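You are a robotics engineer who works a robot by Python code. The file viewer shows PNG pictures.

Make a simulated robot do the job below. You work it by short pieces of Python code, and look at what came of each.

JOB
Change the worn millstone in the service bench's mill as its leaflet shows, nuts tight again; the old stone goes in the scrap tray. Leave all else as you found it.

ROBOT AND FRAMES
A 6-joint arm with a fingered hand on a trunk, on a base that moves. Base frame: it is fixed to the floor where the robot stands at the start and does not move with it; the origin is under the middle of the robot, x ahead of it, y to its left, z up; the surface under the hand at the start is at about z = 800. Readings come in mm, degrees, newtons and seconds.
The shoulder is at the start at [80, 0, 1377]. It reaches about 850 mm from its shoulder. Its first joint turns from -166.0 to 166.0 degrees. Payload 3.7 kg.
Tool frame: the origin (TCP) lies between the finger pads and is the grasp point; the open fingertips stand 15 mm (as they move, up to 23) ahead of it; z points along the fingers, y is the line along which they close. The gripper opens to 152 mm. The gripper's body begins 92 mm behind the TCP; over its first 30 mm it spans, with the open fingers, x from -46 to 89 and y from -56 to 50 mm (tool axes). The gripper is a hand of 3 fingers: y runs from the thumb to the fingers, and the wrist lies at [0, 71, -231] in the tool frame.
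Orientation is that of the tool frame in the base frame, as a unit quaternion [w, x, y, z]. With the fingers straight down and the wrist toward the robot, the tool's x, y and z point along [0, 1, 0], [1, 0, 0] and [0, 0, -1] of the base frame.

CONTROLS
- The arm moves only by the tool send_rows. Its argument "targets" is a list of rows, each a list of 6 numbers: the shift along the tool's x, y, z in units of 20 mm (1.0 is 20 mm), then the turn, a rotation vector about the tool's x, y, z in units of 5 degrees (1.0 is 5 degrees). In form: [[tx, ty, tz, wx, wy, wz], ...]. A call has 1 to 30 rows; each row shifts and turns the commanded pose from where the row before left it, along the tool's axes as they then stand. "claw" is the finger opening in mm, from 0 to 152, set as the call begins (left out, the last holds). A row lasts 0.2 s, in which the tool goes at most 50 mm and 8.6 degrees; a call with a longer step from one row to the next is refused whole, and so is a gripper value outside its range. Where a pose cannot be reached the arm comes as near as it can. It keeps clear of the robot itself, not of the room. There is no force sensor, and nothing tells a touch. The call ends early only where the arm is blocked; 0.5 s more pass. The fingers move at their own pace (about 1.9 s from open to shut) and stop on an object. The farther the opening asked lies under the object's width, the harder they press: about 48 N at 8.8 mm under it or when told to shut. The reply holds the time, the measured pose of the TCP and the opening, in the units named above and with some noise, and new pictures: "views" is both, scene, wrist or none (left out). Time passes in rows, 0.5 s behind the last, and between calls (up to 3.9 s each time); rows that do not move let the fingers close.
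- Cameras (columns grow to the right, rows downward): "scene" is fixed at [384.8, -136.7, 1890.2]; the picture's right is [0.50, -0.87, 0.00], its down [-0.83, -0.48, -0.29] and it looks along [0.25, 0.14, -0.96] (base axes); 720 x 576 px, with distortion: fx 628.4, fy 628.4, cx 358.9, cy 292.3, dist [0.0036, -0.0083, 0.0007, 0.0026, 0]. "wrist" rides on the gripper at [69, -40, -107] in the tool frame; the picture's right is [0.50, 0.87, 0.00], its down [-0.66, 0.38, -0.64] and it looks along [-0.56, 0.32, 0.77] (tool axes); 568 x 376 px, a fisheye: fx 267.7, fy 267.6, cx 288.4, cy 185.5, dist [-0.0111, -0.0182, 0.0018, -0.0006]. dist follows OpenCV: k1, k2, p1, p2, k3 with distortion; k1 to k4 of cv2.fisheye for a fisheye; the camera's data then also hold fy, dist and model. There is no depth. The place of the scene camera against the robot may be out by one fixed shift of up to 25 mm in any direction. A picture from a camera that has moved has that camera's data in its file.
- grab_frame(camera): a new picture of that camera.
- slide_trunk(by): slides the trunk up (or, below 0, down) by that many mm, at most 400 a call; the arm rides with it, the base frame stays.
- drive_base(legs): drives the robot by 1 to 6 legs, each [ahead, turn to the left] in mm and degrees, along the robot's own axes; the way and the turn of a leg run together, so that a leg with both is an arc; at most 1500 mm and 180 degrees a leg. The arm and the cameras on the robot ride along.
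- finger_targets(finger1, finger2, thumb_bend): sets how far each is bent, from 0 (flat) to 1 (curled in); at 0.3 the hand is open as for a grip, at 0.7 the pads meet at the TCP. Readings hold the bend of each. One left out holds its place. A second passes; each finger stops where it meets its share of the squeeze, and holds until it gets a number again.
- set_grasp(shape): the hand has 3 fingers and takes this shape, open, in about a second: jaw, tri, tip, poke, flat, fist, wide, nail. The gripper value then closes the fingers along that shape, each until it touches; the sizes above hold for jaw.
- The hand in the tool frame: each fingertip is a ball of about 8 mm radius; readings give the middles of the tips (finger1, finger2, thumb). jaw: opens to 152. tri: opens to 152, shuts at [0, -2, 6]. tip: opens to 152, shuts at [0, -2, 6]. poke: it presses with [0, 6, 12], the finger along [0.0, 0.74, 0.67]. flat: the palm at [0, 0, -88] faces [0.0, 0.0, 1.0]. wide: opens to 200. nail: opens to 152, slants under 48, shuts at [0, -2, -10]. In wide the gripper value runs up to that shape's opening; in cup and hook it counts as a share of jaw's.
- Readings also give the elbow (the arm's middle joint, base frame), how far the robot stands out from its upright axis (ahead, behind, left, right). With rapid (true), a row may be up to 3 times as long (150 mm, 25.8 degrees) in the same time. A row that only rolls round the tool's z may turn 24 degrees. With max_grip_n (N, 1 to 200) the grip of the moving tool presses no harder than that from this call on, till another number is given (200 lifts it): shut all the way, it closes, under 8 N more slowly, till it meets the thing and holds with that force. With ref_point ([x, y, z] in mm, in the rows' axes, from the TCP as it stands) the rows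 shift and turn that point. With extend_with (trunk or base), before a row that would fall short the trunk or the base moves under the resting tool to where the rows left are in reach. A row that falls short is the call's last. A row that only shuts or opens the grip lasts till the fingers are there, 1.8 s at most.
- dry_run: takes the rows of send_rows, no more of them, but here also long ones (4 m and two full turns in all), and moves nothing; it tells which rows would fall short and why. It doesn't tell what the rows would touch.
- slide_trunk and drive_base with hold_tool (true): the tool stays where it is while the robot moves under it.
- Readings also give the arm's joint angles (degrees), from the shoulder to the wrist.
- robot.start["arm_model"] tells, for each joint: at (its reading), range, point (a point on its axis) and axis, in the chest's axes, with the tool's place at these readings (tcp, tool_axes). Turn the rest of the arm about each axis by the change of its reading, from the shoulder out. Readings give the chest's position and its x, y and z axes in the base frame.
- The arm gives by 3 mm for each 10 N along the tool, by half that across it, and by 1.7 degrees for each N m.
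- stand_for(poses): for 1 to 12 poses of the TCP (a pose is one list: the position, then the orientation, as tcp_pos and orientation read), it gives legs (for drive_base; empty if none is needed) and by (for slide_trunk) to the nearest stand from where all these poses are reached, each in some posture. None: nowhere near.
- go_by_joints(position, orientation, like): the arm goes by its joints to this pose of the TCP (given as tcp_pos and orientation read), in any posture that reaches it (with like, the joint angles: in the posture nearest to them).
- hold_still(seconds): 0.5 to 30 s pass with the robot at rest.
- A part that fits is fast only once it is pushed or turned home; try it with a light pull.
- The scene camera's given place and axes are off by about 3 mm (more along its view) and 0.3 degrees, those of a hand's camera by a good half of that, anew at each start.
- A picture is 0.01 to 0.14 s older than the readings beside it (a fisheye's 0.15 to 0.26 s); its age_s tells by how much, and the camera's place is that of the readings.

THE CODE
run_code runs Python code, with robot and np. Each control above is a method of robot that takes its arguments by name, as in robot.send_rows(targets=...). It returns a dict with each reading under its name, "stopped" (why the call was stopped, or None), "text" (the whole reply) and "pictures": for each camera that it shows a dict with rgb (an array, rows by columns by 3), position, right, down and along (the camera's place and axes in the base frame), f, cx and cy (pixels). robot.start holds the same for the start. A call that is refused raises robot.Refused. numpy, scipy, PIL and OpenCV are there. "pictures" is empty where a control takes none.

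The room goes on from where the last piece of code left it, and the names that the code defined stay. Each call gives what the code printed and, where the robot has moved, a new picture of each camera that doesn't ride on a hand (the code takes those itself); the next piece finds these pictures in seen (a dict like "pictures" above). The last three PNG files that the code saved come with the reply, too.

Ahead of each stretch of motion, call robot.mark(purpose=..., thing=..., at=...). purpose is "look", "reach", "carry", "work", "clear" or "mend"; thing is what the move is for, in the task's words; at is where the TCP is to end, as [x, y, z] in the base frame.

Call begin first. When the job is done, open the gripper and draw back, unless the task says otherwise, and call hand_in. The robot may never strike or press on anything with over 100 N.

Request:
begin()

```text
The code runs in /workdir/runs/start0.
time: 0.0
tcp_pos: [461.1, 383.6, 1037.8]
orientation: [0.0, 0.707, 0.707, -0.001]
width: 151.9
shape: jaw
bend: [0.3, 0.3, 0.3]
fingertips: [[72.2, 42.2, 5.6], [-73.0, 41.7, 6.1], [-0.4, -84.3, 6.1]]
joint angles: [-40.4, 78.6, 0.0, 2.3, 26.6, -111.4, 43.4]
elbow: [339.5, 221.3, 1344.7]
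trunk travel left (down, up): [-737.0, 103.0]
robot x, y, heading: [-0.7, -0.8, 0.2]
stands out: [595.0, 268.0, 481.0, 304.0]
chest position: [1.2, 0.4, 1376.1]
chest axes: [[1.0, 0.0, 0.0], [0.0, 1.0, -0.0001], [0.0, 0.0001, 1.0]]
at 0 s; pictures: scene
```

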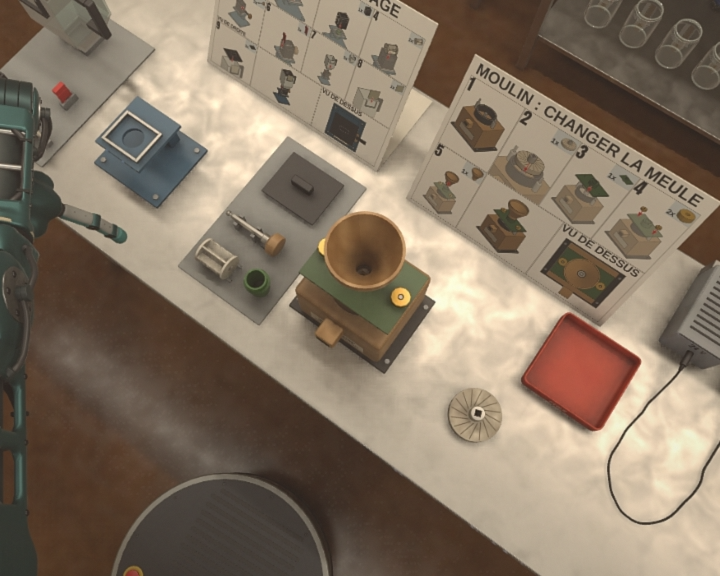

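```python
from PIL import Image
import cv2, json
print(robot.start.keys())
print(robot.start['arm_model'])
p=robot.start['pictures']['scene']
print({k:v for k,v in p.items() if k!='rgb'})
def crop(rgb,box,s,name):
    im=Image.fromarray(rgb).crop(box); im=im.resize((int(im.width*s),int(im.height*s)),Image.LANCZOS); im.save(name)
S0=p
crop(p['rgb'],(400,40,720,340),4,'a.png')
crop(p['rgb'],(270,190,450,390),6,'b.png')
w=robot.grab_frame(camera='wrist')
print(w.keys())
W0=w['pictures']['wrist']
print({k:v for k,v in W0.items() if k!='rgb'})
crop(W0['rgb'],(0,0,568,376),2,'c.png')
```

```text
dict_keys(['stopped', 'text', 'time', 'tcp_pos', 'orientation', 'width', 'shape', 'bend', 'fingertips', 'joint angles', 'elbow', 'trunk travel left (down, up)', 'robot x, y, heading', 'stands out', 'chest position', 'chest axes', 'pictures', 'arm_model'])
{'at': [-40.4, 78.62, 0.0, 2.29, 26.57, -111.42, 43.42], 'range': [[-164.0, 164.0], [-66.0, 124.0], [0.0, 0.0], [2.0, 147.0], [-164.0, 164.0], [-115.0, 55.0], [-172.0, 172.0]], 'point': [[80.0, -0.2, 98.3], [80.0, -0.2, 0.1], [156.4, 64.9, -20.1], [340.0, 221.1, -32.9], [398.8, 271.1, -80.7], [532.6, 385.0, -108.8], [487.5, 384.9, -162.3]], 'axis': [[0.0, 0.0001, -1.0], [0.6481, -0.7616, -0.0001], [0.0, 0.0, 0.0], [0.6481, -0.7616, -0.0001], [0.752, 0.64, -0.1578], [0.5259, -0.7269, -0.4417], [-0.6446, -0.0018, -0.7645]], 'slides': [False, False, False, False, False, False, False], 'tcp': [461.4, 384.6, -339.2], 'tool_axes': [[-0.0006, 1.0, -0.0018], [1.0, 0.0006, -0.0024], [-0.0024, -0.0019, -1.0]]}
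{'position': array([ 384.8, -136.7, 1890.2]), 'right': array([ 0.496 , -0.8683,  0.    ]), 'down': array([-0.8322, -0.4754, -0.2853]), 'along': array([ 0.2477,  0.1415, -0.9585]), 'f': 628.4, 'cx': 358.9, 'cy': 292.3, 'fy': 628.4, 'dist': array([ 0.0036, -0.0083,  0.0007,  0.0026,  0.    ]), 'model': 'radial', 'age_s': 0.096}
dict_keys(['stopped', 'text', 'taken', 'pictures'])
{'position': array([ 422.7,  453.6, 1143. ]), 'right': array([ 0.8655,  0.5008, -0.0032]), 'down': array([ 0.3852, -0.6618,  0.6431]), 'along': array([ 0.32  , -0.558 , -0.7657]), 'f': 267.7, 'cx': 288.4, 'cy': 185.5, 'fy': 267.6, 'dist': array([-0.0111, -0.0182,  0.0018, -0.0006]), 'model': 'fisheye', 'age_s': 0.215}
at 0 s; pictures: a.png, b.png, c.png
```

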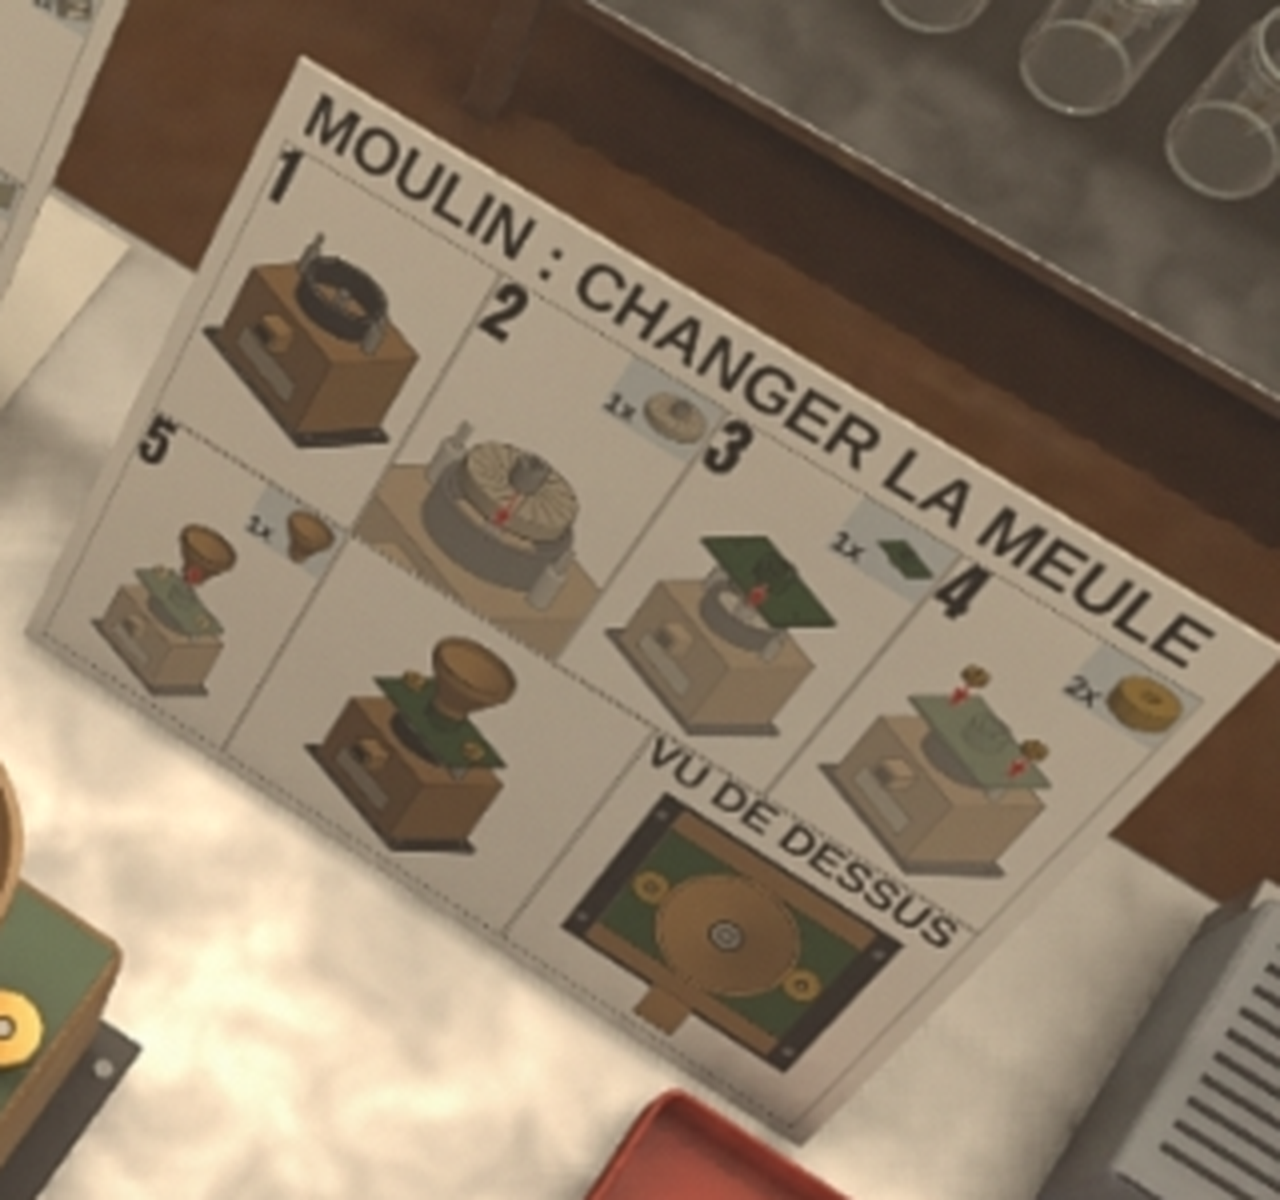

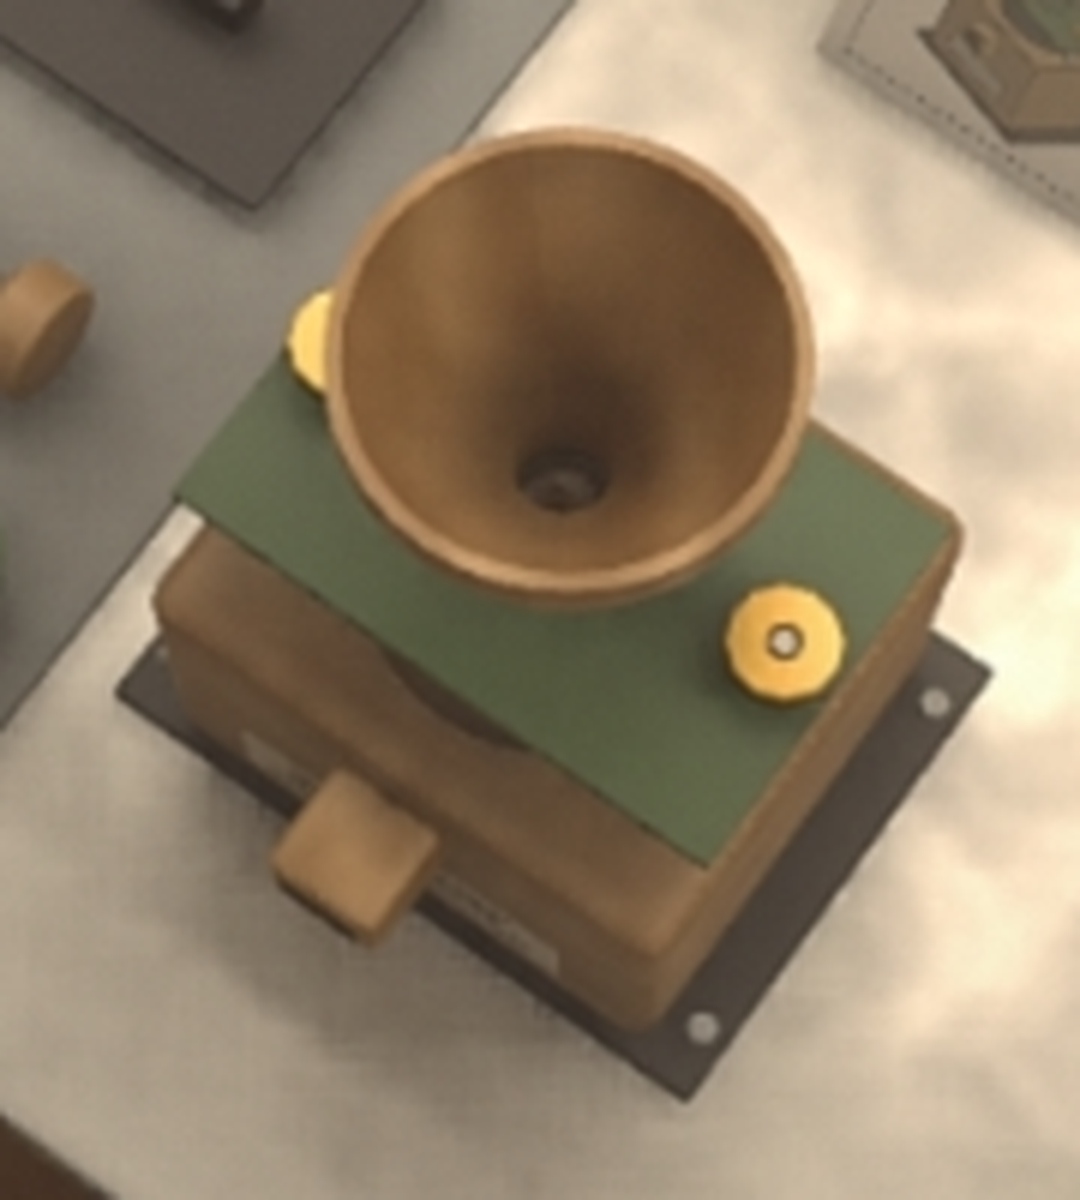

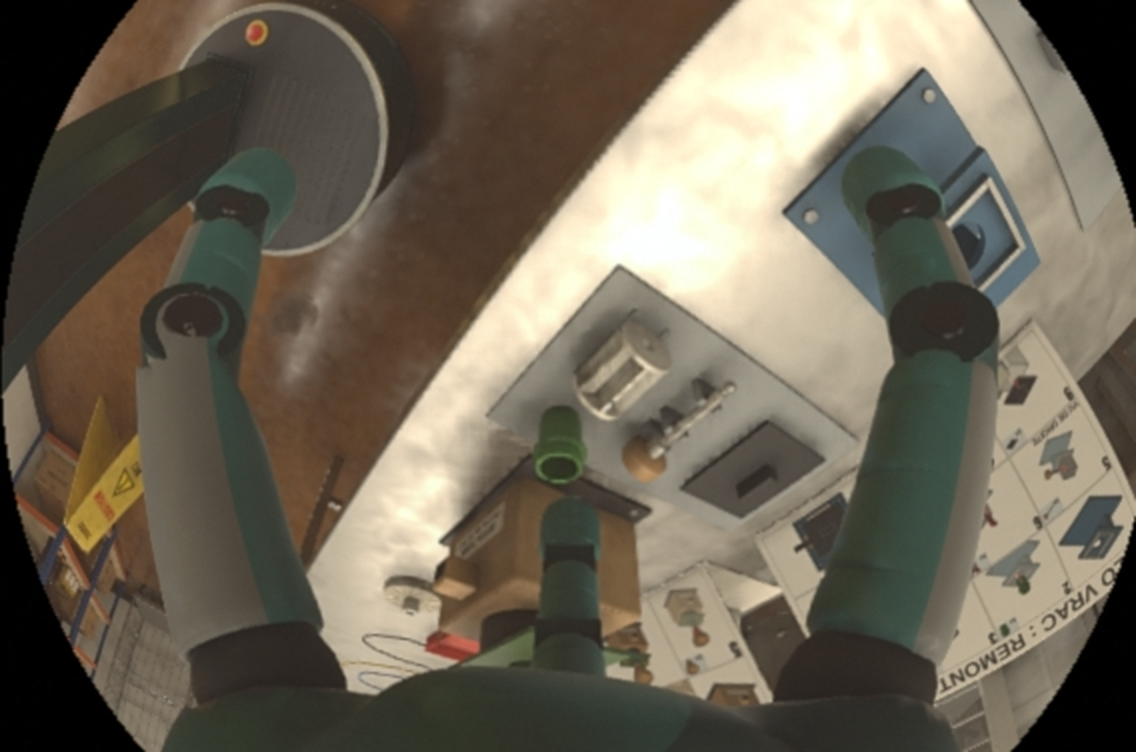

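```python
def avg(cam,n=12):
    fr=[robot.grab_frame(camera=cam)['pictures'][cam] for i in range(n)]
    p=dict(fr[-1]); p['rgb']=np.clip(np.mean([f['rgb'].astype(float) for f in fr],0),0,255).astype(np.uint8)
    for k in ['position','right','down','along']:
        p[k]=np.mean([f[k] for f in fr],0)
    return p
S0=avg('scene',16)
W0=avg('wrist',6)
src=np.float32([[475,54],[720,204],[600,325],[406,198]])
dst=np.float32([[0,0],[1500,0],[1500,1000],[0,1000]])
H=cv2.getPerspectiveTransform(src,dst)
im=cv2.warpPerspective(S0['rgb'],H,(1500,1000),flags=cv2.INTER_LANCZOS4)
im=cv2.addWeighted(im,2.2,cv2.GaussianBlur(im,(0,0),6),-1.0,0)
Image.fromarray(im).save('a.png')
crop(S0['rgb'],(430,370,520,460),10,'b.png')
crop(S0['rgb'],(0,0,720,576),2,'c.png')
```

```text
at 0 s; pictures: a.png, b.png, c.png
```

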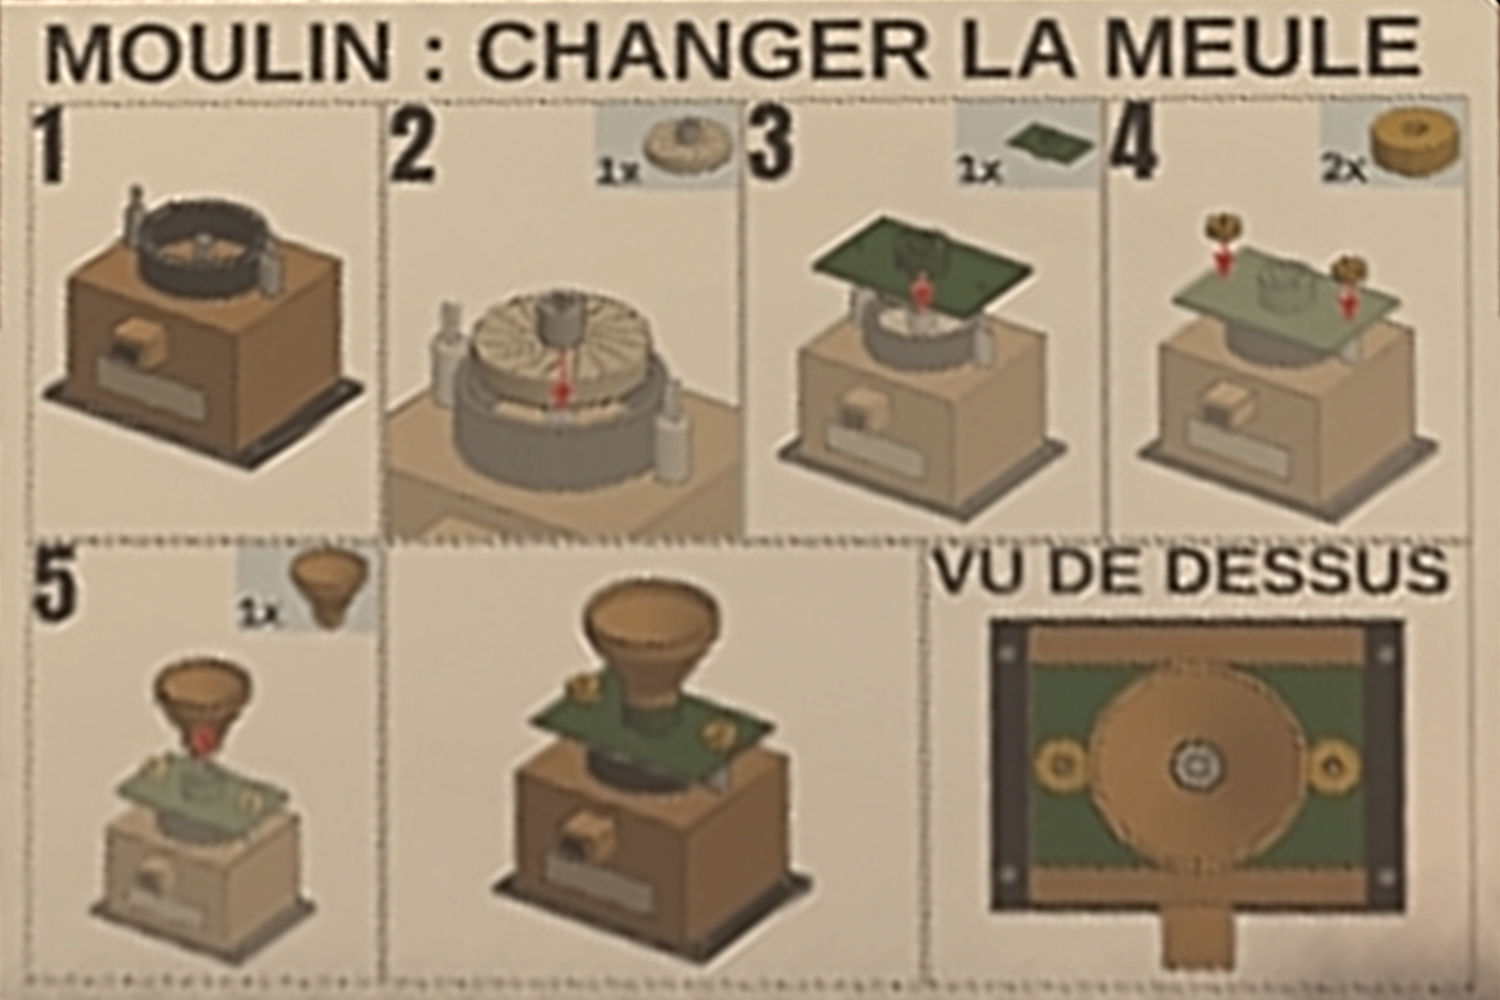

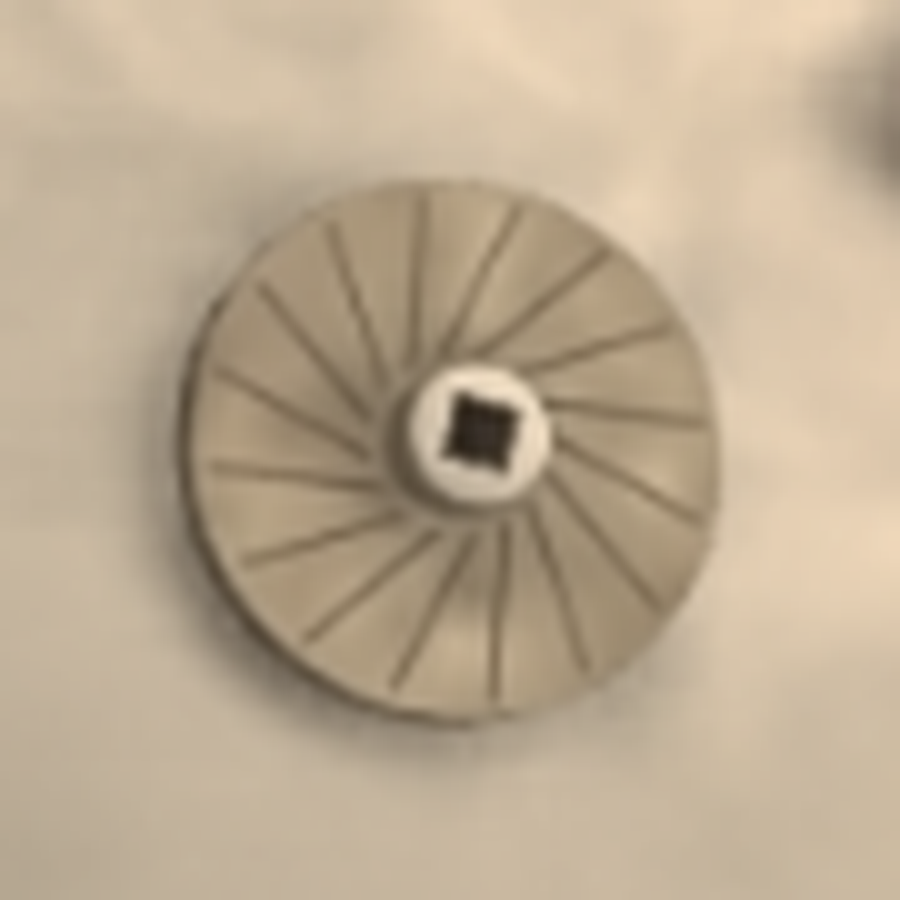

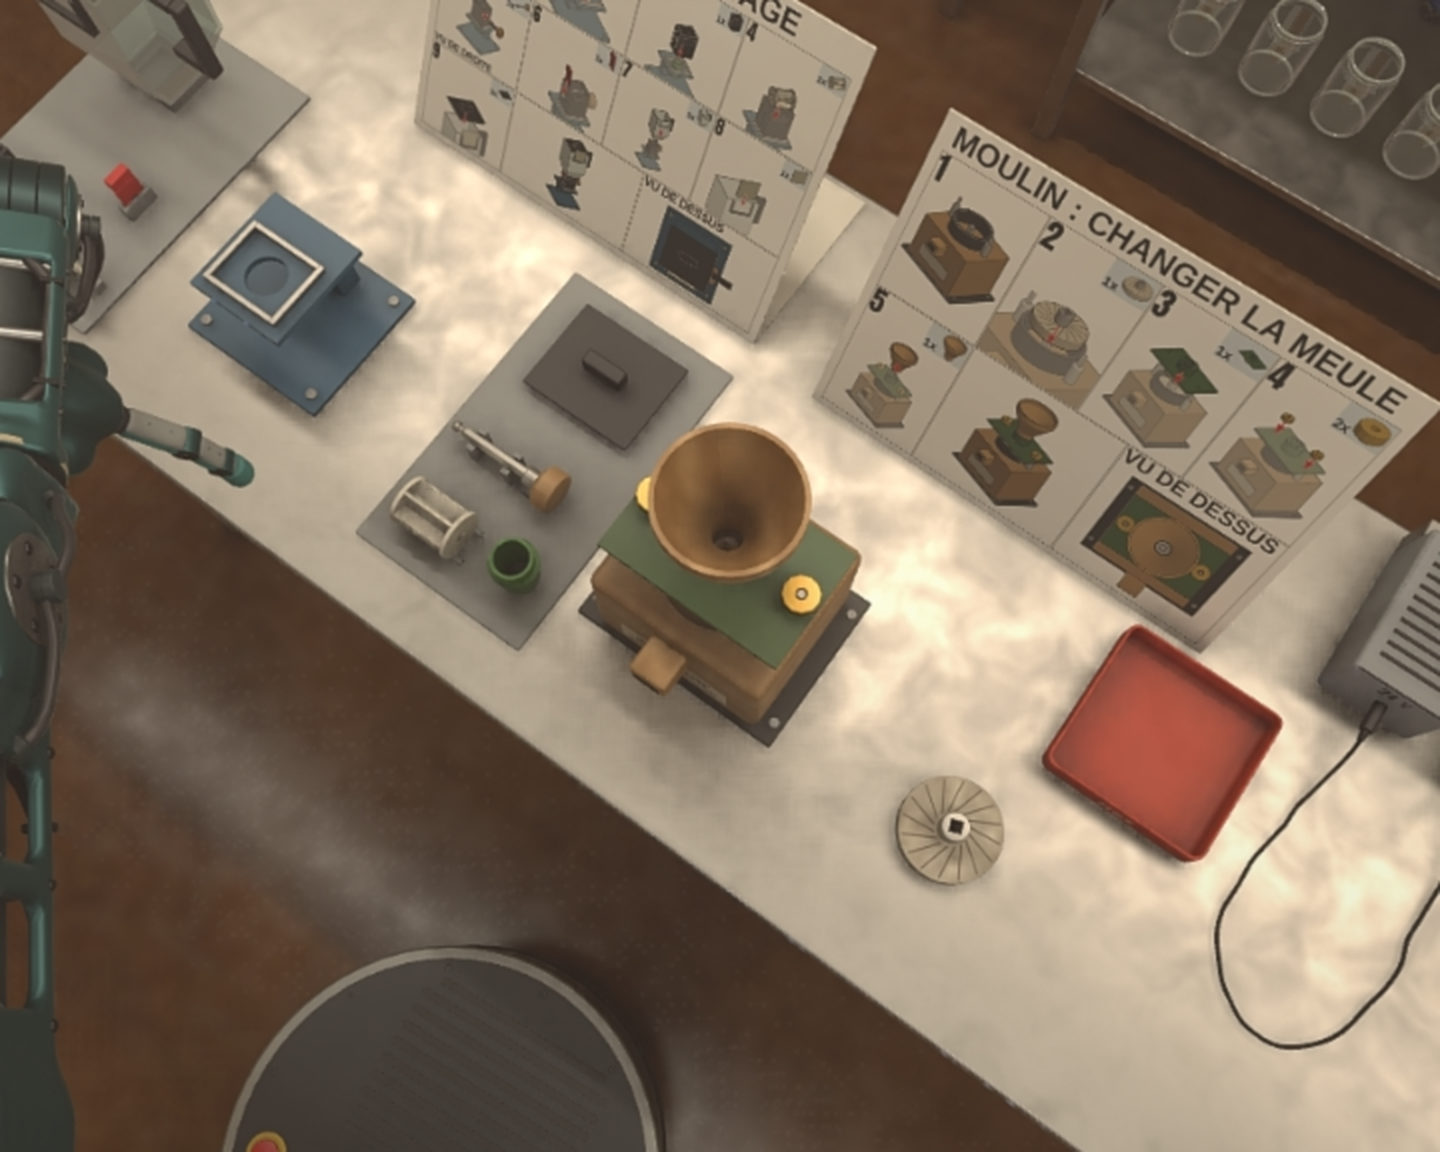

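```python
from scipy.spatial.transform import Rotation as Rot
from scipy.optimize import least_squares
np.set_printoptions(precision=2,suppress=True,linewidth=150)
def camR(p):
    M=np.array([p['right'],p['down'],p['along']],float)
    U,_,Vt=np.linalg.svd(M); return U@Vt
def Kof(p): return np.array([[p['f'],0,p['cx']],[0,p['fy'],p['cy']],[0,0,1.]])
def ray(p,uv):
    uv=np.array(uv,float).reshape(-1,1,2)
    if p['model']=='fisheye':
        x=(uv[:,0,0]-p['cx'])/p['f']; y=(uv[:,0,1]-p['cy'])/p['fy']
        td=np.hypot(x,y); t=td.copy(); k=p['dist']
        for i in range(20):
            t=td/(1+k[0]*t**2+k[1]*t**4+k[2]*t**6+k[3]*t**8)
        s=np.sin(t)/np.maximum(td,1e-9)
        d=np.stack([x*s,y*s,np.cos(t)],1)
    else:
        n=cv2.undistortPoints(uv,Kof(p),np.array(p['dist'],float))[:,0]
        d=np.c_[n,np.ones(len(n))]; d/=np.linalg.norm(d,axis=1)[:,None]
    d=d@camR(p)
    return d[0] if len(d)==1 else d
def proj(p,X):
    X=np.array(X,float); one=X.ndim==1; X=X.reshape(-1,3)
    c=(X-p['position'])@camR(p).T
    if p['model']=='fisheye':
        r=np.hypot(c[:,0],c[:,1]); t=np.arctan2(r,c[:,2]); k=p['dist']
        td=t*(1+k[0]*t**2+k[1]*t**4+k[2]*t**6+k[3]*t**8)
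        uv=np.stack([p['cx']+p['f']*td*c[:,0]/np.maximum(r,1e-9),p['cy']+p['fy']*td*c[:,1]/np.maximum(r,1e-9)],1)
    else:
        x=c[:,0]/c[:,2]; y=c[:,1]/c[:,2]; k1,k2,p1,p2,k3=p['dist']; r2=x*x+y*y
        g=1+k1*r2+k2*r2**2+k3*r2**3
        uv=np.stack([p['cx']+p['f']*(x*g+2*p1*x*y+p2*(r2+2*x*x)),p['cy']+p['fy']*(y*g+p1*(r2+2*y*y)+2*p2*x*y)],1)
    return uv[0] if one else uv
def atz(p,uv,z):
    d=ray(p,uv); o=np.array(p['position'])
    return o+d*((z-o[2])/d[...,2])[...,None] if d.ndim>1 else o+d*((z-o[2])/d[2])
def tri(obs):
    A=np.zeros((3,3)); b=np.zeros(3)
    for p,uv in obs:
        d=ray(p,uv); P=np.eye(3)-np.outer(d,d); A+=P; b+=P@p['position']
    X=np.linalg.solve(A,b)
    return X,[np.round(proj(p,X)-np.array(uv),1) for p,uv in obs]
def zoom(p,box,s,name,pts=None,lines=None,grid=10,gain=1.0):
    x0,y0,x1,y1=box
    M=np.array([[s,0,-x0*s],[0,s,-y0*s]],float)
    im=cv2.warpAffine(p['rgb'],M,(int((x1-x0)*s),int((y1-y0)*s)),flags=cv2.INTER_CUBIC)
    if gain!=1.0: im=np.clip(255*(im/255.)**(1/gain),0,255).astype(np.uint8)
    im=np.ascontiguousarray(im)
    if grid:
        for x in range(int(np.ceil(x0/grid))*grid,int(x1),grid):
            cv2.line(im,(int((x-x0)*s),0),(int((x-x0)*s),8),(0,255,255),1); cv2.putText(im,str(x),(int((x-x0)*s)-10,20),0,0.38,(0,255,255),1)
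        for y in range(int(np.ceil(y0/grid))*grid,int(y1),grid):
            cv2.line(im,(0,int((y-y0)*s)),(8,int((y-y0)*s)),(0,255,255),1); cv2.putText(im,str(y),(10,int((y-y0)*s)+4),0,0.38,(0,255,255),1)
    if pts is not None:
        for q in proj(p,np.array(pts).reshape(-1,3)):
            cv2.drawMarker(im,(int(round((q[0]-x0)*s)),int(round((q[1]-y0)*s))),(255,0,255),cv2.MARKER_CROSS,12,1)
    if lines is not None:
        for L in lines:
            q=(proj(p,np.array(L))-[x0,y0])*s
            cv2.polylines(im,[np.round(q*16).astype(np.int32)],False,(0,255,0),1,cv2.LINE_AA,4)
    Image.fromarray(im).save(name)
def circ(c,r,n=48):
    a=np.linspace(0,2*np.pi,n+1); return np.array(c)+r*np.c_[np.cos(a),np.sin(a),0*a]
def Rq(q): return Rot.from_quat([q[1],q[2],q[3],q[0]]).as_matrix()
def qR(R):
    q=Rot.from_matrix(R).as_quat(); return [float(q[3]),float(q[0]),float(q[1]),float(q[2])]
st=robot.start
tips=np.array(st['tcp_pos'])+np.array(st['fingertips'])@Rq(st['orientation']).T
print(tips, proj(S0,tips), proj(W0,tips))
zoom(S0,(60,90,380,330),4,'a.png',pts=tips,grid=20)
zoom(W0,(180,0,568,376),3.5,'b.png',pts=tips,grid=20)
```

```text
[[ 503.29  455.79 1032.04]
 [ 502.79  310.59 1031.74]
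 [ 376.79  383.19 1031.82]] [[ 54.   201.65]
 [133.03 247.16]
 [ 40.05 295.49]] [[436.39  98.72]
 [285.75 259.22]
 [135.2   98.1 ]]
at 0 s; pictures: a.png, b.png
```

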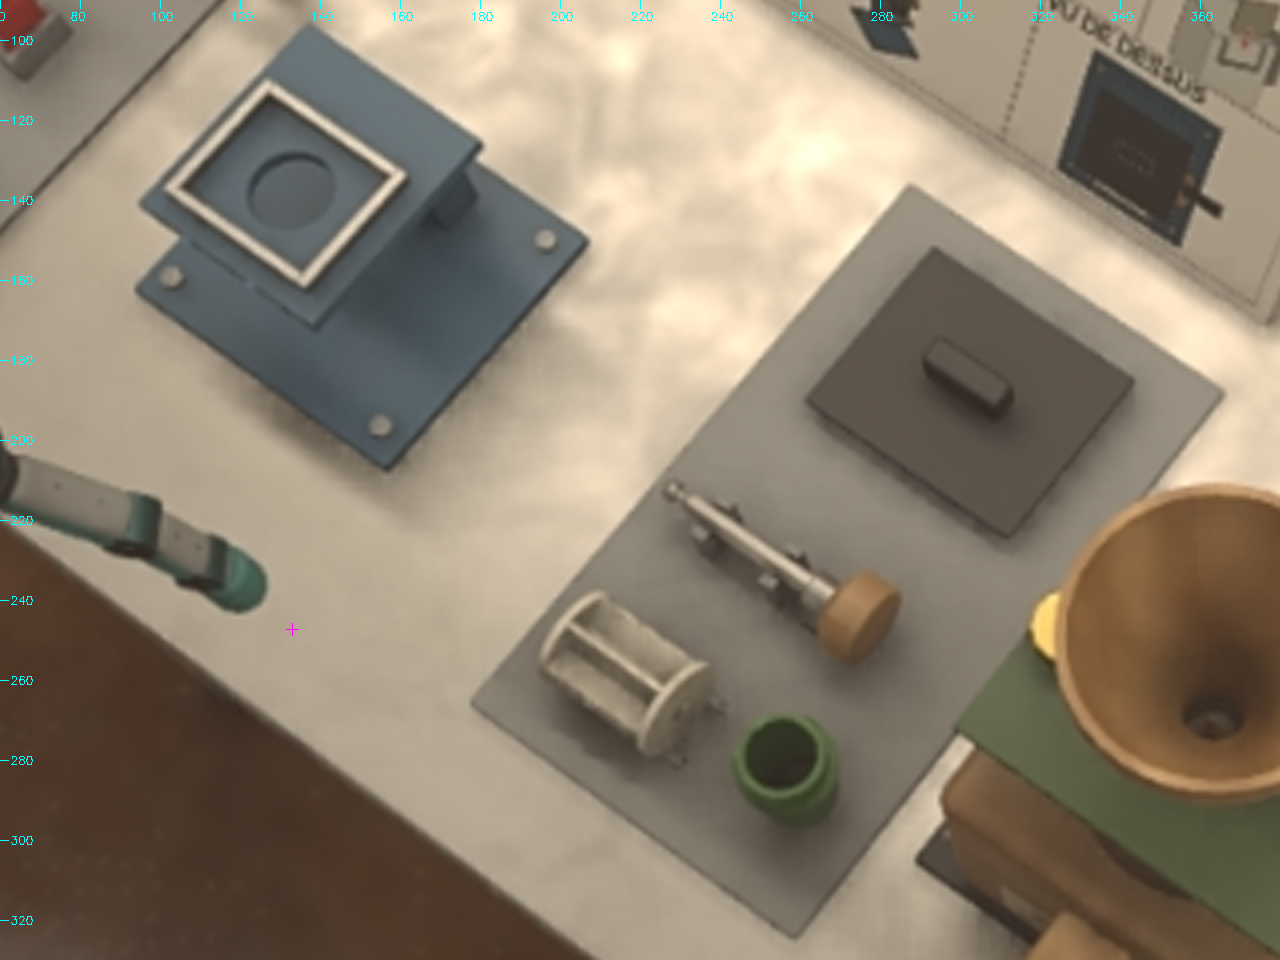

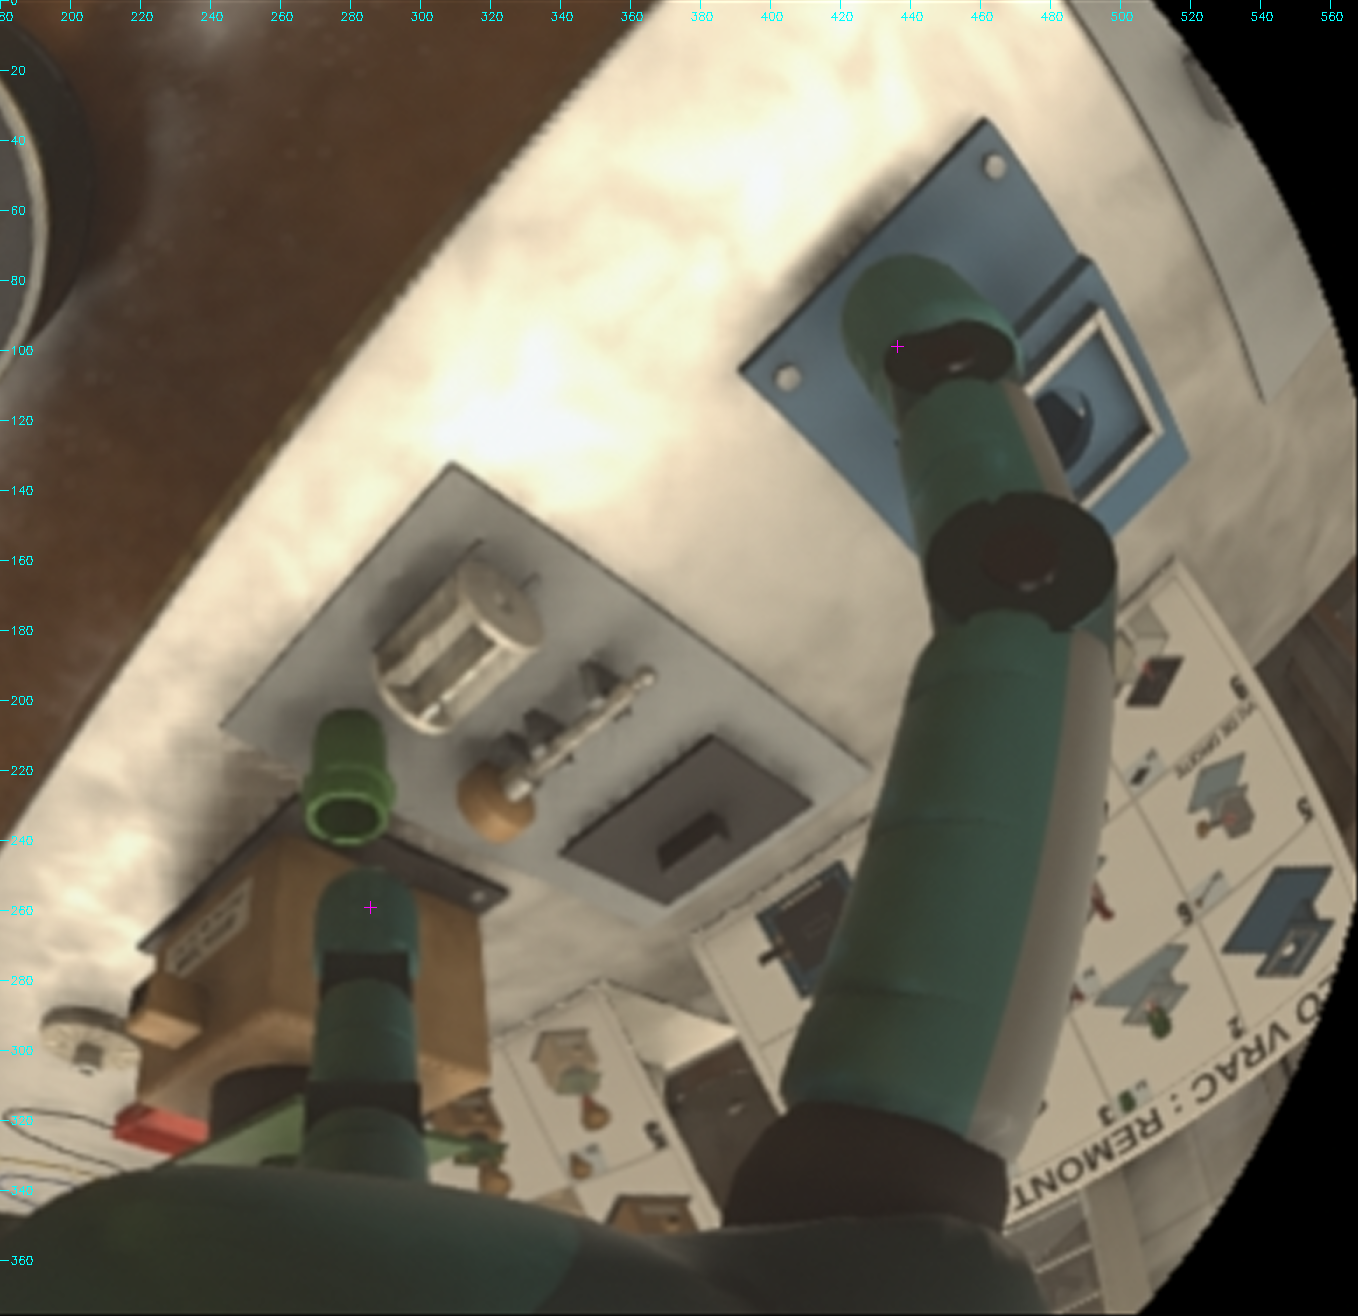

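```python
cor=[((177.7,265.8),(309,132)),((258.5,324.3),(242.7,207.3)),((156.5,207),(390.5,105.5)),((93.7,162.3),(461,33.5)),
((155,196.3),(405,107.7)),((102.5,159),(464,47.2)),((255.3,278.3),(279.3,233.5)),((261.3,190),(383,210)),((311.5,224.5),(339.5,243.5)),((293.5,151.5),(412,229.5)),((343.3,185.3),(370.3,258.5)),((384.5,373),(219.3,270.3)),((477.8,413.2),(204.8,303))]
def shifted(p,s,rv=(0,0,0)):
    q=dict(p); q['position']=np.array(p['position'])+s
    R=Rot.from_rotvec(np.radians(rv)).as_matrix()
    for k in ['right','down','along']: q[k]=R@np.array(p[k])
    return q
def res(x):
    S=shifted(S0,x[:3],x[3:6]); r=[]
    for a,b in cor:
        X,e=tri([(S,a),(W0,b)]); r+=list(proj(S,X)-a)+list(proj(W0,X)-b)
    r+=list((proj(S,tips[1])-[119.5,235.5])/1.0)
    r+=list(x[3:6]/0.3)+list(x[:3]/25)
    return np.array(r)
sol=least_squares(res,np.zeros(6)); print(sol.x,sol.cost)
SH=sol.x
S=shifted(S0,SH[:3],SH[3:])
for a,b in cor: print(tri([(S,a),(W0,b)]))
```

```text
[ -3.47 -19.87 -10.15  -0.12   0.09  -0.09] 1.3142207176566116
(array([539.  , 308.83, 805.33]), [array([ 0. , -0.1]), array([-0.1, -0.1])])
(array([518.64, 123.26, 806.51]), [array([-0.1,  0.2]), array([0.2, 0.1])])
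(array([614.28, 407.69, 806.35]), [array([0. , 0.2]), array([0.3, 0.1])])
(array([630.63, 563.06, 808.71]), [array([0.1, 0.3]), array([0.3, 0. ])])
(array([629.54, 418.82, 814.22]), [array([-0. , -0.1]), array([-0.2, -0. ])])
(array([643.34, 548.91, 815.18]), [array([-0., -0.]), array([-0., -0.])])
(array([576.87, 155.67, 864.93]), [array([ 0. , -0.1]), array([-0.1, -0. ])])
(array([736.32, 252.36, 817.28]), [array([0. , 0.2]), array([0.2, 0.1])])
(array([723.66, 136.27, 817.54]), [array([ 0. , -0.1]), array([-0., -0.])])
(array([834.21, 242.12, 818.12]), [array([-0. , -0.2]), array([-0.1, -0. ])])
(array([820.4 , 125.37, 818.55]), [array([-0. , -0.4]), array([-0.3, -0.1])])
(array([ 553.34, -110.46,  806.15]), [array([-0. ,  0.1]), array([0.1, 0. ])])
(array([ 566.5 , -276.75,  832.46]), [array([-0.1,  0.4]), array([0.2, 0.1])])
at 0 s; pictures: none, as the robot has not moved
```

```python
zoom(S,(280,200,445,385),7,'a.png',grid=10,gain=1.3)
zoom(W0,(180,215,340,350),8,'b.png',grid=10,gain=1.4)
print(atz(S,[(289,304.7),(384.5,373),(435.5,302)],805))
```

```text
[[ 576.3    95.72  805.  ]
 [ 553.74 -110.39  805.  ]
 [ 709.27 -127.69  805.  ]]
at 0 s; pictures: a.png, b.png
```

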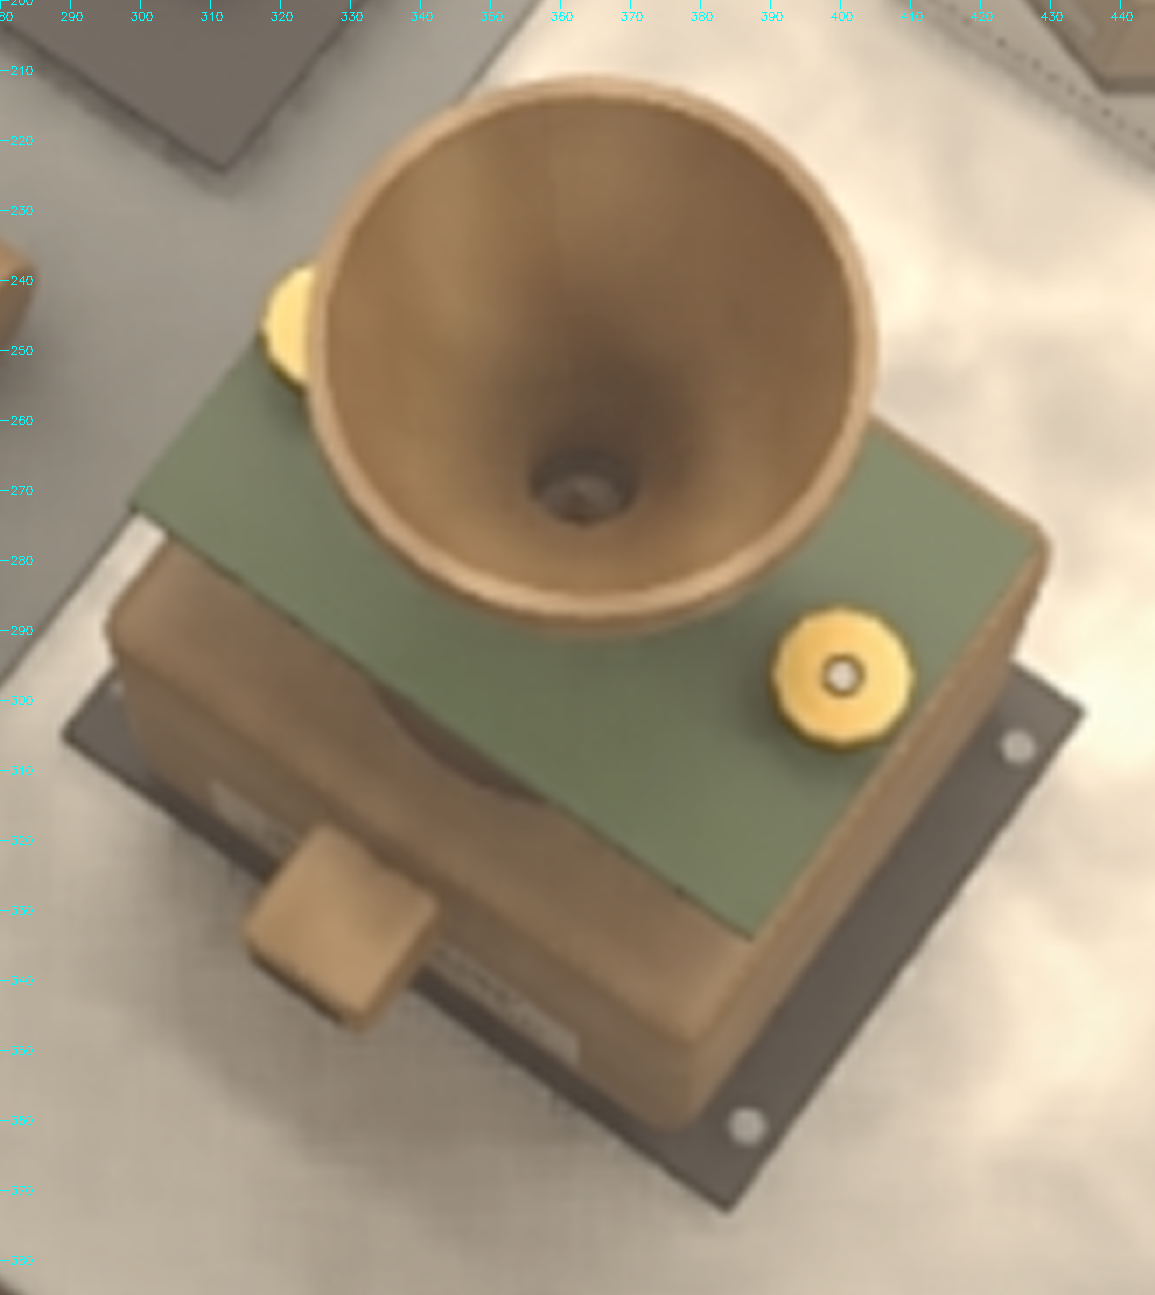

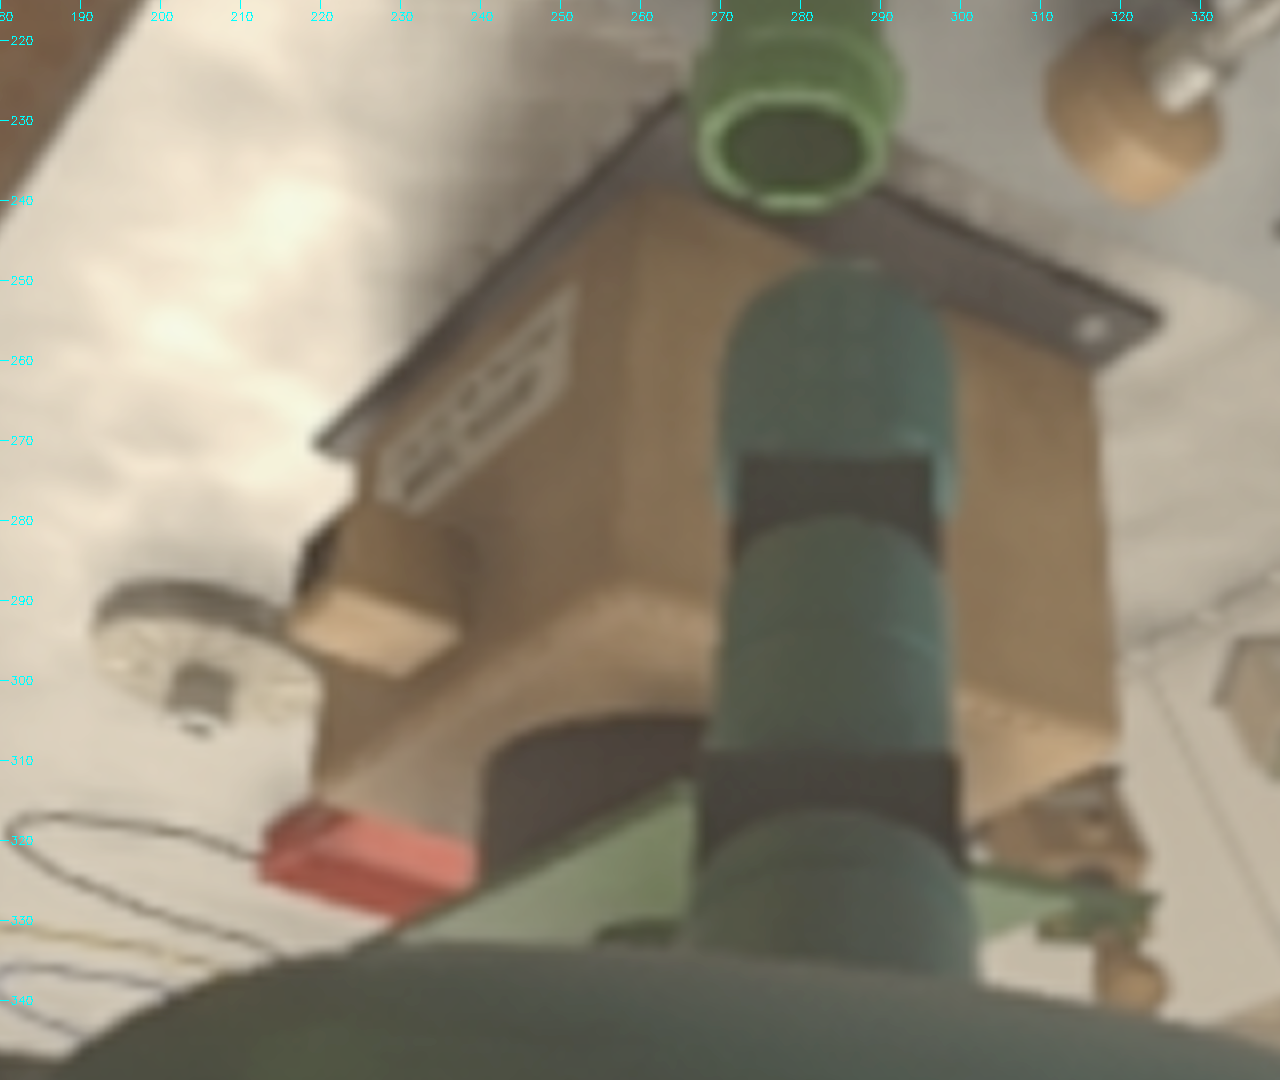

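```python
C=np.array([642.8,-16.0])
for z in [930,940,950,960,970]:
    P=atz(S,[(298.3,272.3),(387.5,334),(427.5,277.5)],z); print(z,(P[0]+P[2])/2,np.linalg.norm(P[0]-P[1]),np.linalg.norm(P[1]-P[2]))
for z in [1000,1020,1040,1060]:
    P=atz(S,[(323.6,250),(405.6,249),(364.6,210.7),(364.6,288.3)],z); print('hop',z,P.mean(0),np.linalg.norm(P[0]-P[1]),np.linalg.norm(P[2]-P[3]))
for z in [950,960,970,980]:
    print('nut',z,atz(S,(400.3,296.5),z),atz(S,(327.2,246.3),z), np.linalg.norm(atz(S,(390,296.5),z)-atz(S,(410.6,296.5),z)))
print(tri([(S,(298.3,272.3)),(W0,(267,312.5))]))
print(tri([(S,(315,333)),(W0,(223,288.5))]))
print('stone',atz(S,[(448.8,415),(502.2,415),(475,388),(475,441.5)],816))
print('tray',atz(S,[(568,311),(642,361),(598,432),(520,380)],830))
print('edge',atz(S,[(100,244),(300,395),(540,576)],802))
print('leaflet',atz(S,[(406,198),(600,325),(376,170),(207,62)],802))
print('mat',atz(S,[(258.5,324.3),(366,188)],804))
print('cable',atz(S,[(608,465),(645,524),(690,360)],804))
```

```text
930 [653.6   -9.93 930.  ] 172.80327986296308 112.18683304449924
940 [650.74 -11.48 940.  ] 170.9843859242451 111.00597611406111
950 [647.87 -13.02 950.  ] 169.16549198552707 109.8251191836232
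960 [645.01 -14.57 960.  ] 167.34659804680905 108.64426225318495
970 [642.14 -16.11 970.  ] 165.52770410809106 107.46340532274692
hop 1000 [ 669.99   -3.19 1000.  ] 122.19482555044574 123.09904429779644
hop 1020 [ 663.43   -6.67 1020.  ] 119.41781539140453 120.30148478540849
hop 1040 [ 656.87  -10.16 1040.  ] 116.64080523236339 117.50392527302046
hop 1060 [ 650.31  -13.64 1060.  ] 113.86379507332218 114.70636576063242
nut 950 [646.03 -80.46 950.  ] [661.35  59.15 950.  ] 31.696072027861558
nut 960 [643.18 -81.28 960.  ] [658.34  56.83 960.  ] 31.355270883278305
nut 970 [640.34 -82.1  970.  ] [655.33  54.51 970.  ] 31.01446973869515
nut 980 [637.49 -82.92 980.  ] [652.32  52.19 980.  ] 30.673668594112012
(array([599.63,  72.68, 967.98]), [array([ 0.3, -1.3]), array([-1.2, -0.5])])
(array([537.82,  10.5 , 914.43]), [array([ 0.1, -0.3]), array([-0.2, -0.1])])
stone [[ 543.52 -237.96  816.  ]
 [ 587.59 -315.14  816.  ]
 [ 605.35 -255.72  816.  ]
 [ 526.61 -295.11  816.  ]]
tray [[ 800.31 -333.96  830.  ]
 [ 782.13 -477.69  830.  ]
 [ 637.57 -460.38  830.  ]
 [ 651.55 -313.61  830.  ]]
edge [[ 503.64  458.23  802.  ]
 [ 449.81   -3.23  802.  ]
 [ 394.37 -477.99  802.  ]]
leaflet [[ 861.87   14.2   802.  ]
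 [ 815.96 -397.88  802.  ]
 [ 884.73   91.31  802.  ]
 [ 926.34  503.89  802.  ]]
mat [[519.38 123.98 804.  ]
 [841.89  88.9  804.  ]]
cable [[ 602.97 -503.42  804.  ]
 [ 547.8  -591.03  804.  ]
 [ 834.6  -556.64  804.  ]]
at 0 s; pictures: none, as the robot has not moved
```

```python
AM=robot.start['arm_model']
q0=np.array(AM['at']); PT=np.array(AM['point']); AX=np.array(AM['axis']); RG=np.array(AM['range'])
T0p=np.array(AM['tcp']); T0R=np.array(AM['tool_axes']).T
act=[0,1,3,4,5,6]
def fk(q,chest=(1.2,0.4,1376.1),full=False):
    R=np.eye(3); t=np.zeros(3); pts=[]
    for i in act:
        pts.append(R@PT[i]+t+chest)
        Ri=Rot.from_rotvec(AX[i]/np.linalg.norm(AX[i])*np.radians(q[i]-q0[i])).as_matrix()
        t=t+R@(PT[i]-Ri@PT[i]); R=R@Ri
    if full: return R@T0p+t+chest,R@T0R,pts
    return R@T0p+t+chest,R@T0R
def Rdown(yaw):
    # yaw: direction of tool y in base frame (deg)
    a=np.radians(yaw); y=np.array([np.cos(a),np.sin(a),0]); z=np.array([0,0,-1.]); return np.c_[np.cross(y,z),y,z]
def ik(p,R,qi,chest=(1.2,0.4,1376.1)):
    def f(x):
        q=np.zeros(7); q[act]=x; pp,RR=fk(q,chest)
        return np.r_[pp-p,300*Rot.from_matrix(RR@R.T).as_rotvec()]
    x0=np.clip(np.array(qi)[act],RG[act,0]+1e-3,RG[act,1]-1e-3)
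    s=least_squares(f,x0,bounds=(RG[act,0],RG[act,1]),max_nfev=60)
    q=np.zeros(7); q[act]=s.x; return q,np.sqrt(2*s.cost)
rng=np.random.default_rng(0)
def allik(p,R,chest=(1.2,0.4,1376.1),n=14):
    out=[]
    for i in range(n):
        qi=rng.uniform(RG[:,0],RG[:,1]); qi[0]=rng.uniform(-40,40)
        q,e=ik(p,R,qi,chest)
        if e<0.5 and not any(np.abs(q-o).max()<2 for o in out): out.append(q)
    return out
print(fk(q0))
for yaw in range(0,360,30):
    print(yaw,[np.round(q[act]).tolist() for q in allik(np.array([635.3,-83.6,975]),Rdown(yaw),n=8)])
```

```text
(array([ 462.6,  385. , 1036.9]), array([[-0.,  1., -0.],
       [ 1.,  0., -0.],
       [-0., -0., -1.]]))
0 []
30 []
60 []
90 [[1.0, 52.0, 48.0, -40.0, -97.0, -98.0]]
120 [[2.0, 44.0, 66.0, -33.0, -86.0, -127.0]]
150 [[6.0, 39.0, 75.0, -16.0, -77.0, -157.0]]
180 [[10.0, 38.0, 76.0, 7.0, -75.0, 171.0]]
210 [[14.0, 41.0, 70.0, 27.0, -81.0, 140.0]]
240 [[16.0, 48.0, 57.0, 39.0, -92.0, 110.0]]
270 [[16.0, 60.0, 31.0, 39.0, -101.0, 79.0]]
300 []
330 []
at 0 s; pictures: none, as the robot has not moved
```

```python
import time
def ikfast(p,R,q,chest,it=25):
    q=np.array(q,float)
    for k in range(it):
        Rm=np.eye(3); t=np.zeros(3); P=[];A=[]
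        for i in act:
            a=AX[i]/np.linalg.norm(AX[i]); P.append(Rm@PT[i]+t+chest); A.append(Rm@a)
            Ri=cv2.Rodrigues(a*np.radians(q[i]-q0[i]))[0]
            t=t+Rm@(PT[i]-Ri@PT[i]); Rm=Rm@Ri
        pp=Rm@T0p+t+chest; RR=Rm@T0R
        e=np.r_[p-pp,300*cv2.Rodrigues(R@RR.T)[0].ravel()]
        if np.linalg.norm(e)<0.05: break
        P=np.array(P);A=np.array(A)
        J=np.r_[np.cross(A,pp-P).T,300*A.T]
        dq=np.degrees(np.linalg.solve(J.T@J+25*np.eye(6),J.T@e)); dq*=min(1,15/np.abs(dq).max())
        q[act]=np.clip(q[act]+dq,RG[act,0],RG[act,1])
    return q,np.linalg.norm(e)
U,_,Vt=np.linalg.svd(T0R); T0R=U@Vt
def sweep(p,chest,y0=240):
    chest=np.array(chest,float)
    q,e=ikfast(p,Rdown(y0),[16,48,0,57,39,-92,110],chest,60)
    if e>0.5: return None
    out=[]
    for sg in (-1,1):
        y=y0; qq=q
        while abs(y-y0)<400:
            q2,e=ikfast(p,Rdown(y+5*sg),qq,chest)
            if e>0.5: break
            y+=5*sg; qq=q2
        out.append(y)
    return out
NR=np.array([635.3,-83.6,977]); NL=np.array([650.3,51.6,977])
for cz in [1376,1430,1475]:
    for cx in [0,50,80,110,140,170]:
        print(cz,cx,sweep(NR,(cx,0,cz)),sweep(NL,(cx,0,cz)))
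```

```text
1376 0 [180, 275] [195, 280]
1376 50 [180, 270] [195, 290]
1376 80 [180, 260] [195, 280]
1376 110 [180, 250] [195, 270]
1376 140 [180, 245] [200, 265]
1376 170 [180, 240] [200, 260]
1430 0 [180, 260] [195, 265]
1430 50 [180, 305] [195, 305]
1430 80 [180, 275] [195, 295]
1430 110 [180, 265] [195, 285]
1430 140 [180, 260] [195, 280]
1430 170 [180, 255] [195, 275]
1475 0 [180, 240] [195, 245]
1475 50 [180, 285] [195, 290]
1475 80 [180, 320] [195, 320]
1475 110 [180, 280] [195, 305]
1475 140 [180, 270] [195, 295]
1475 170 [175, 265] [195, 285]
at 0 s; pictures: none, as the robot has not moved
```

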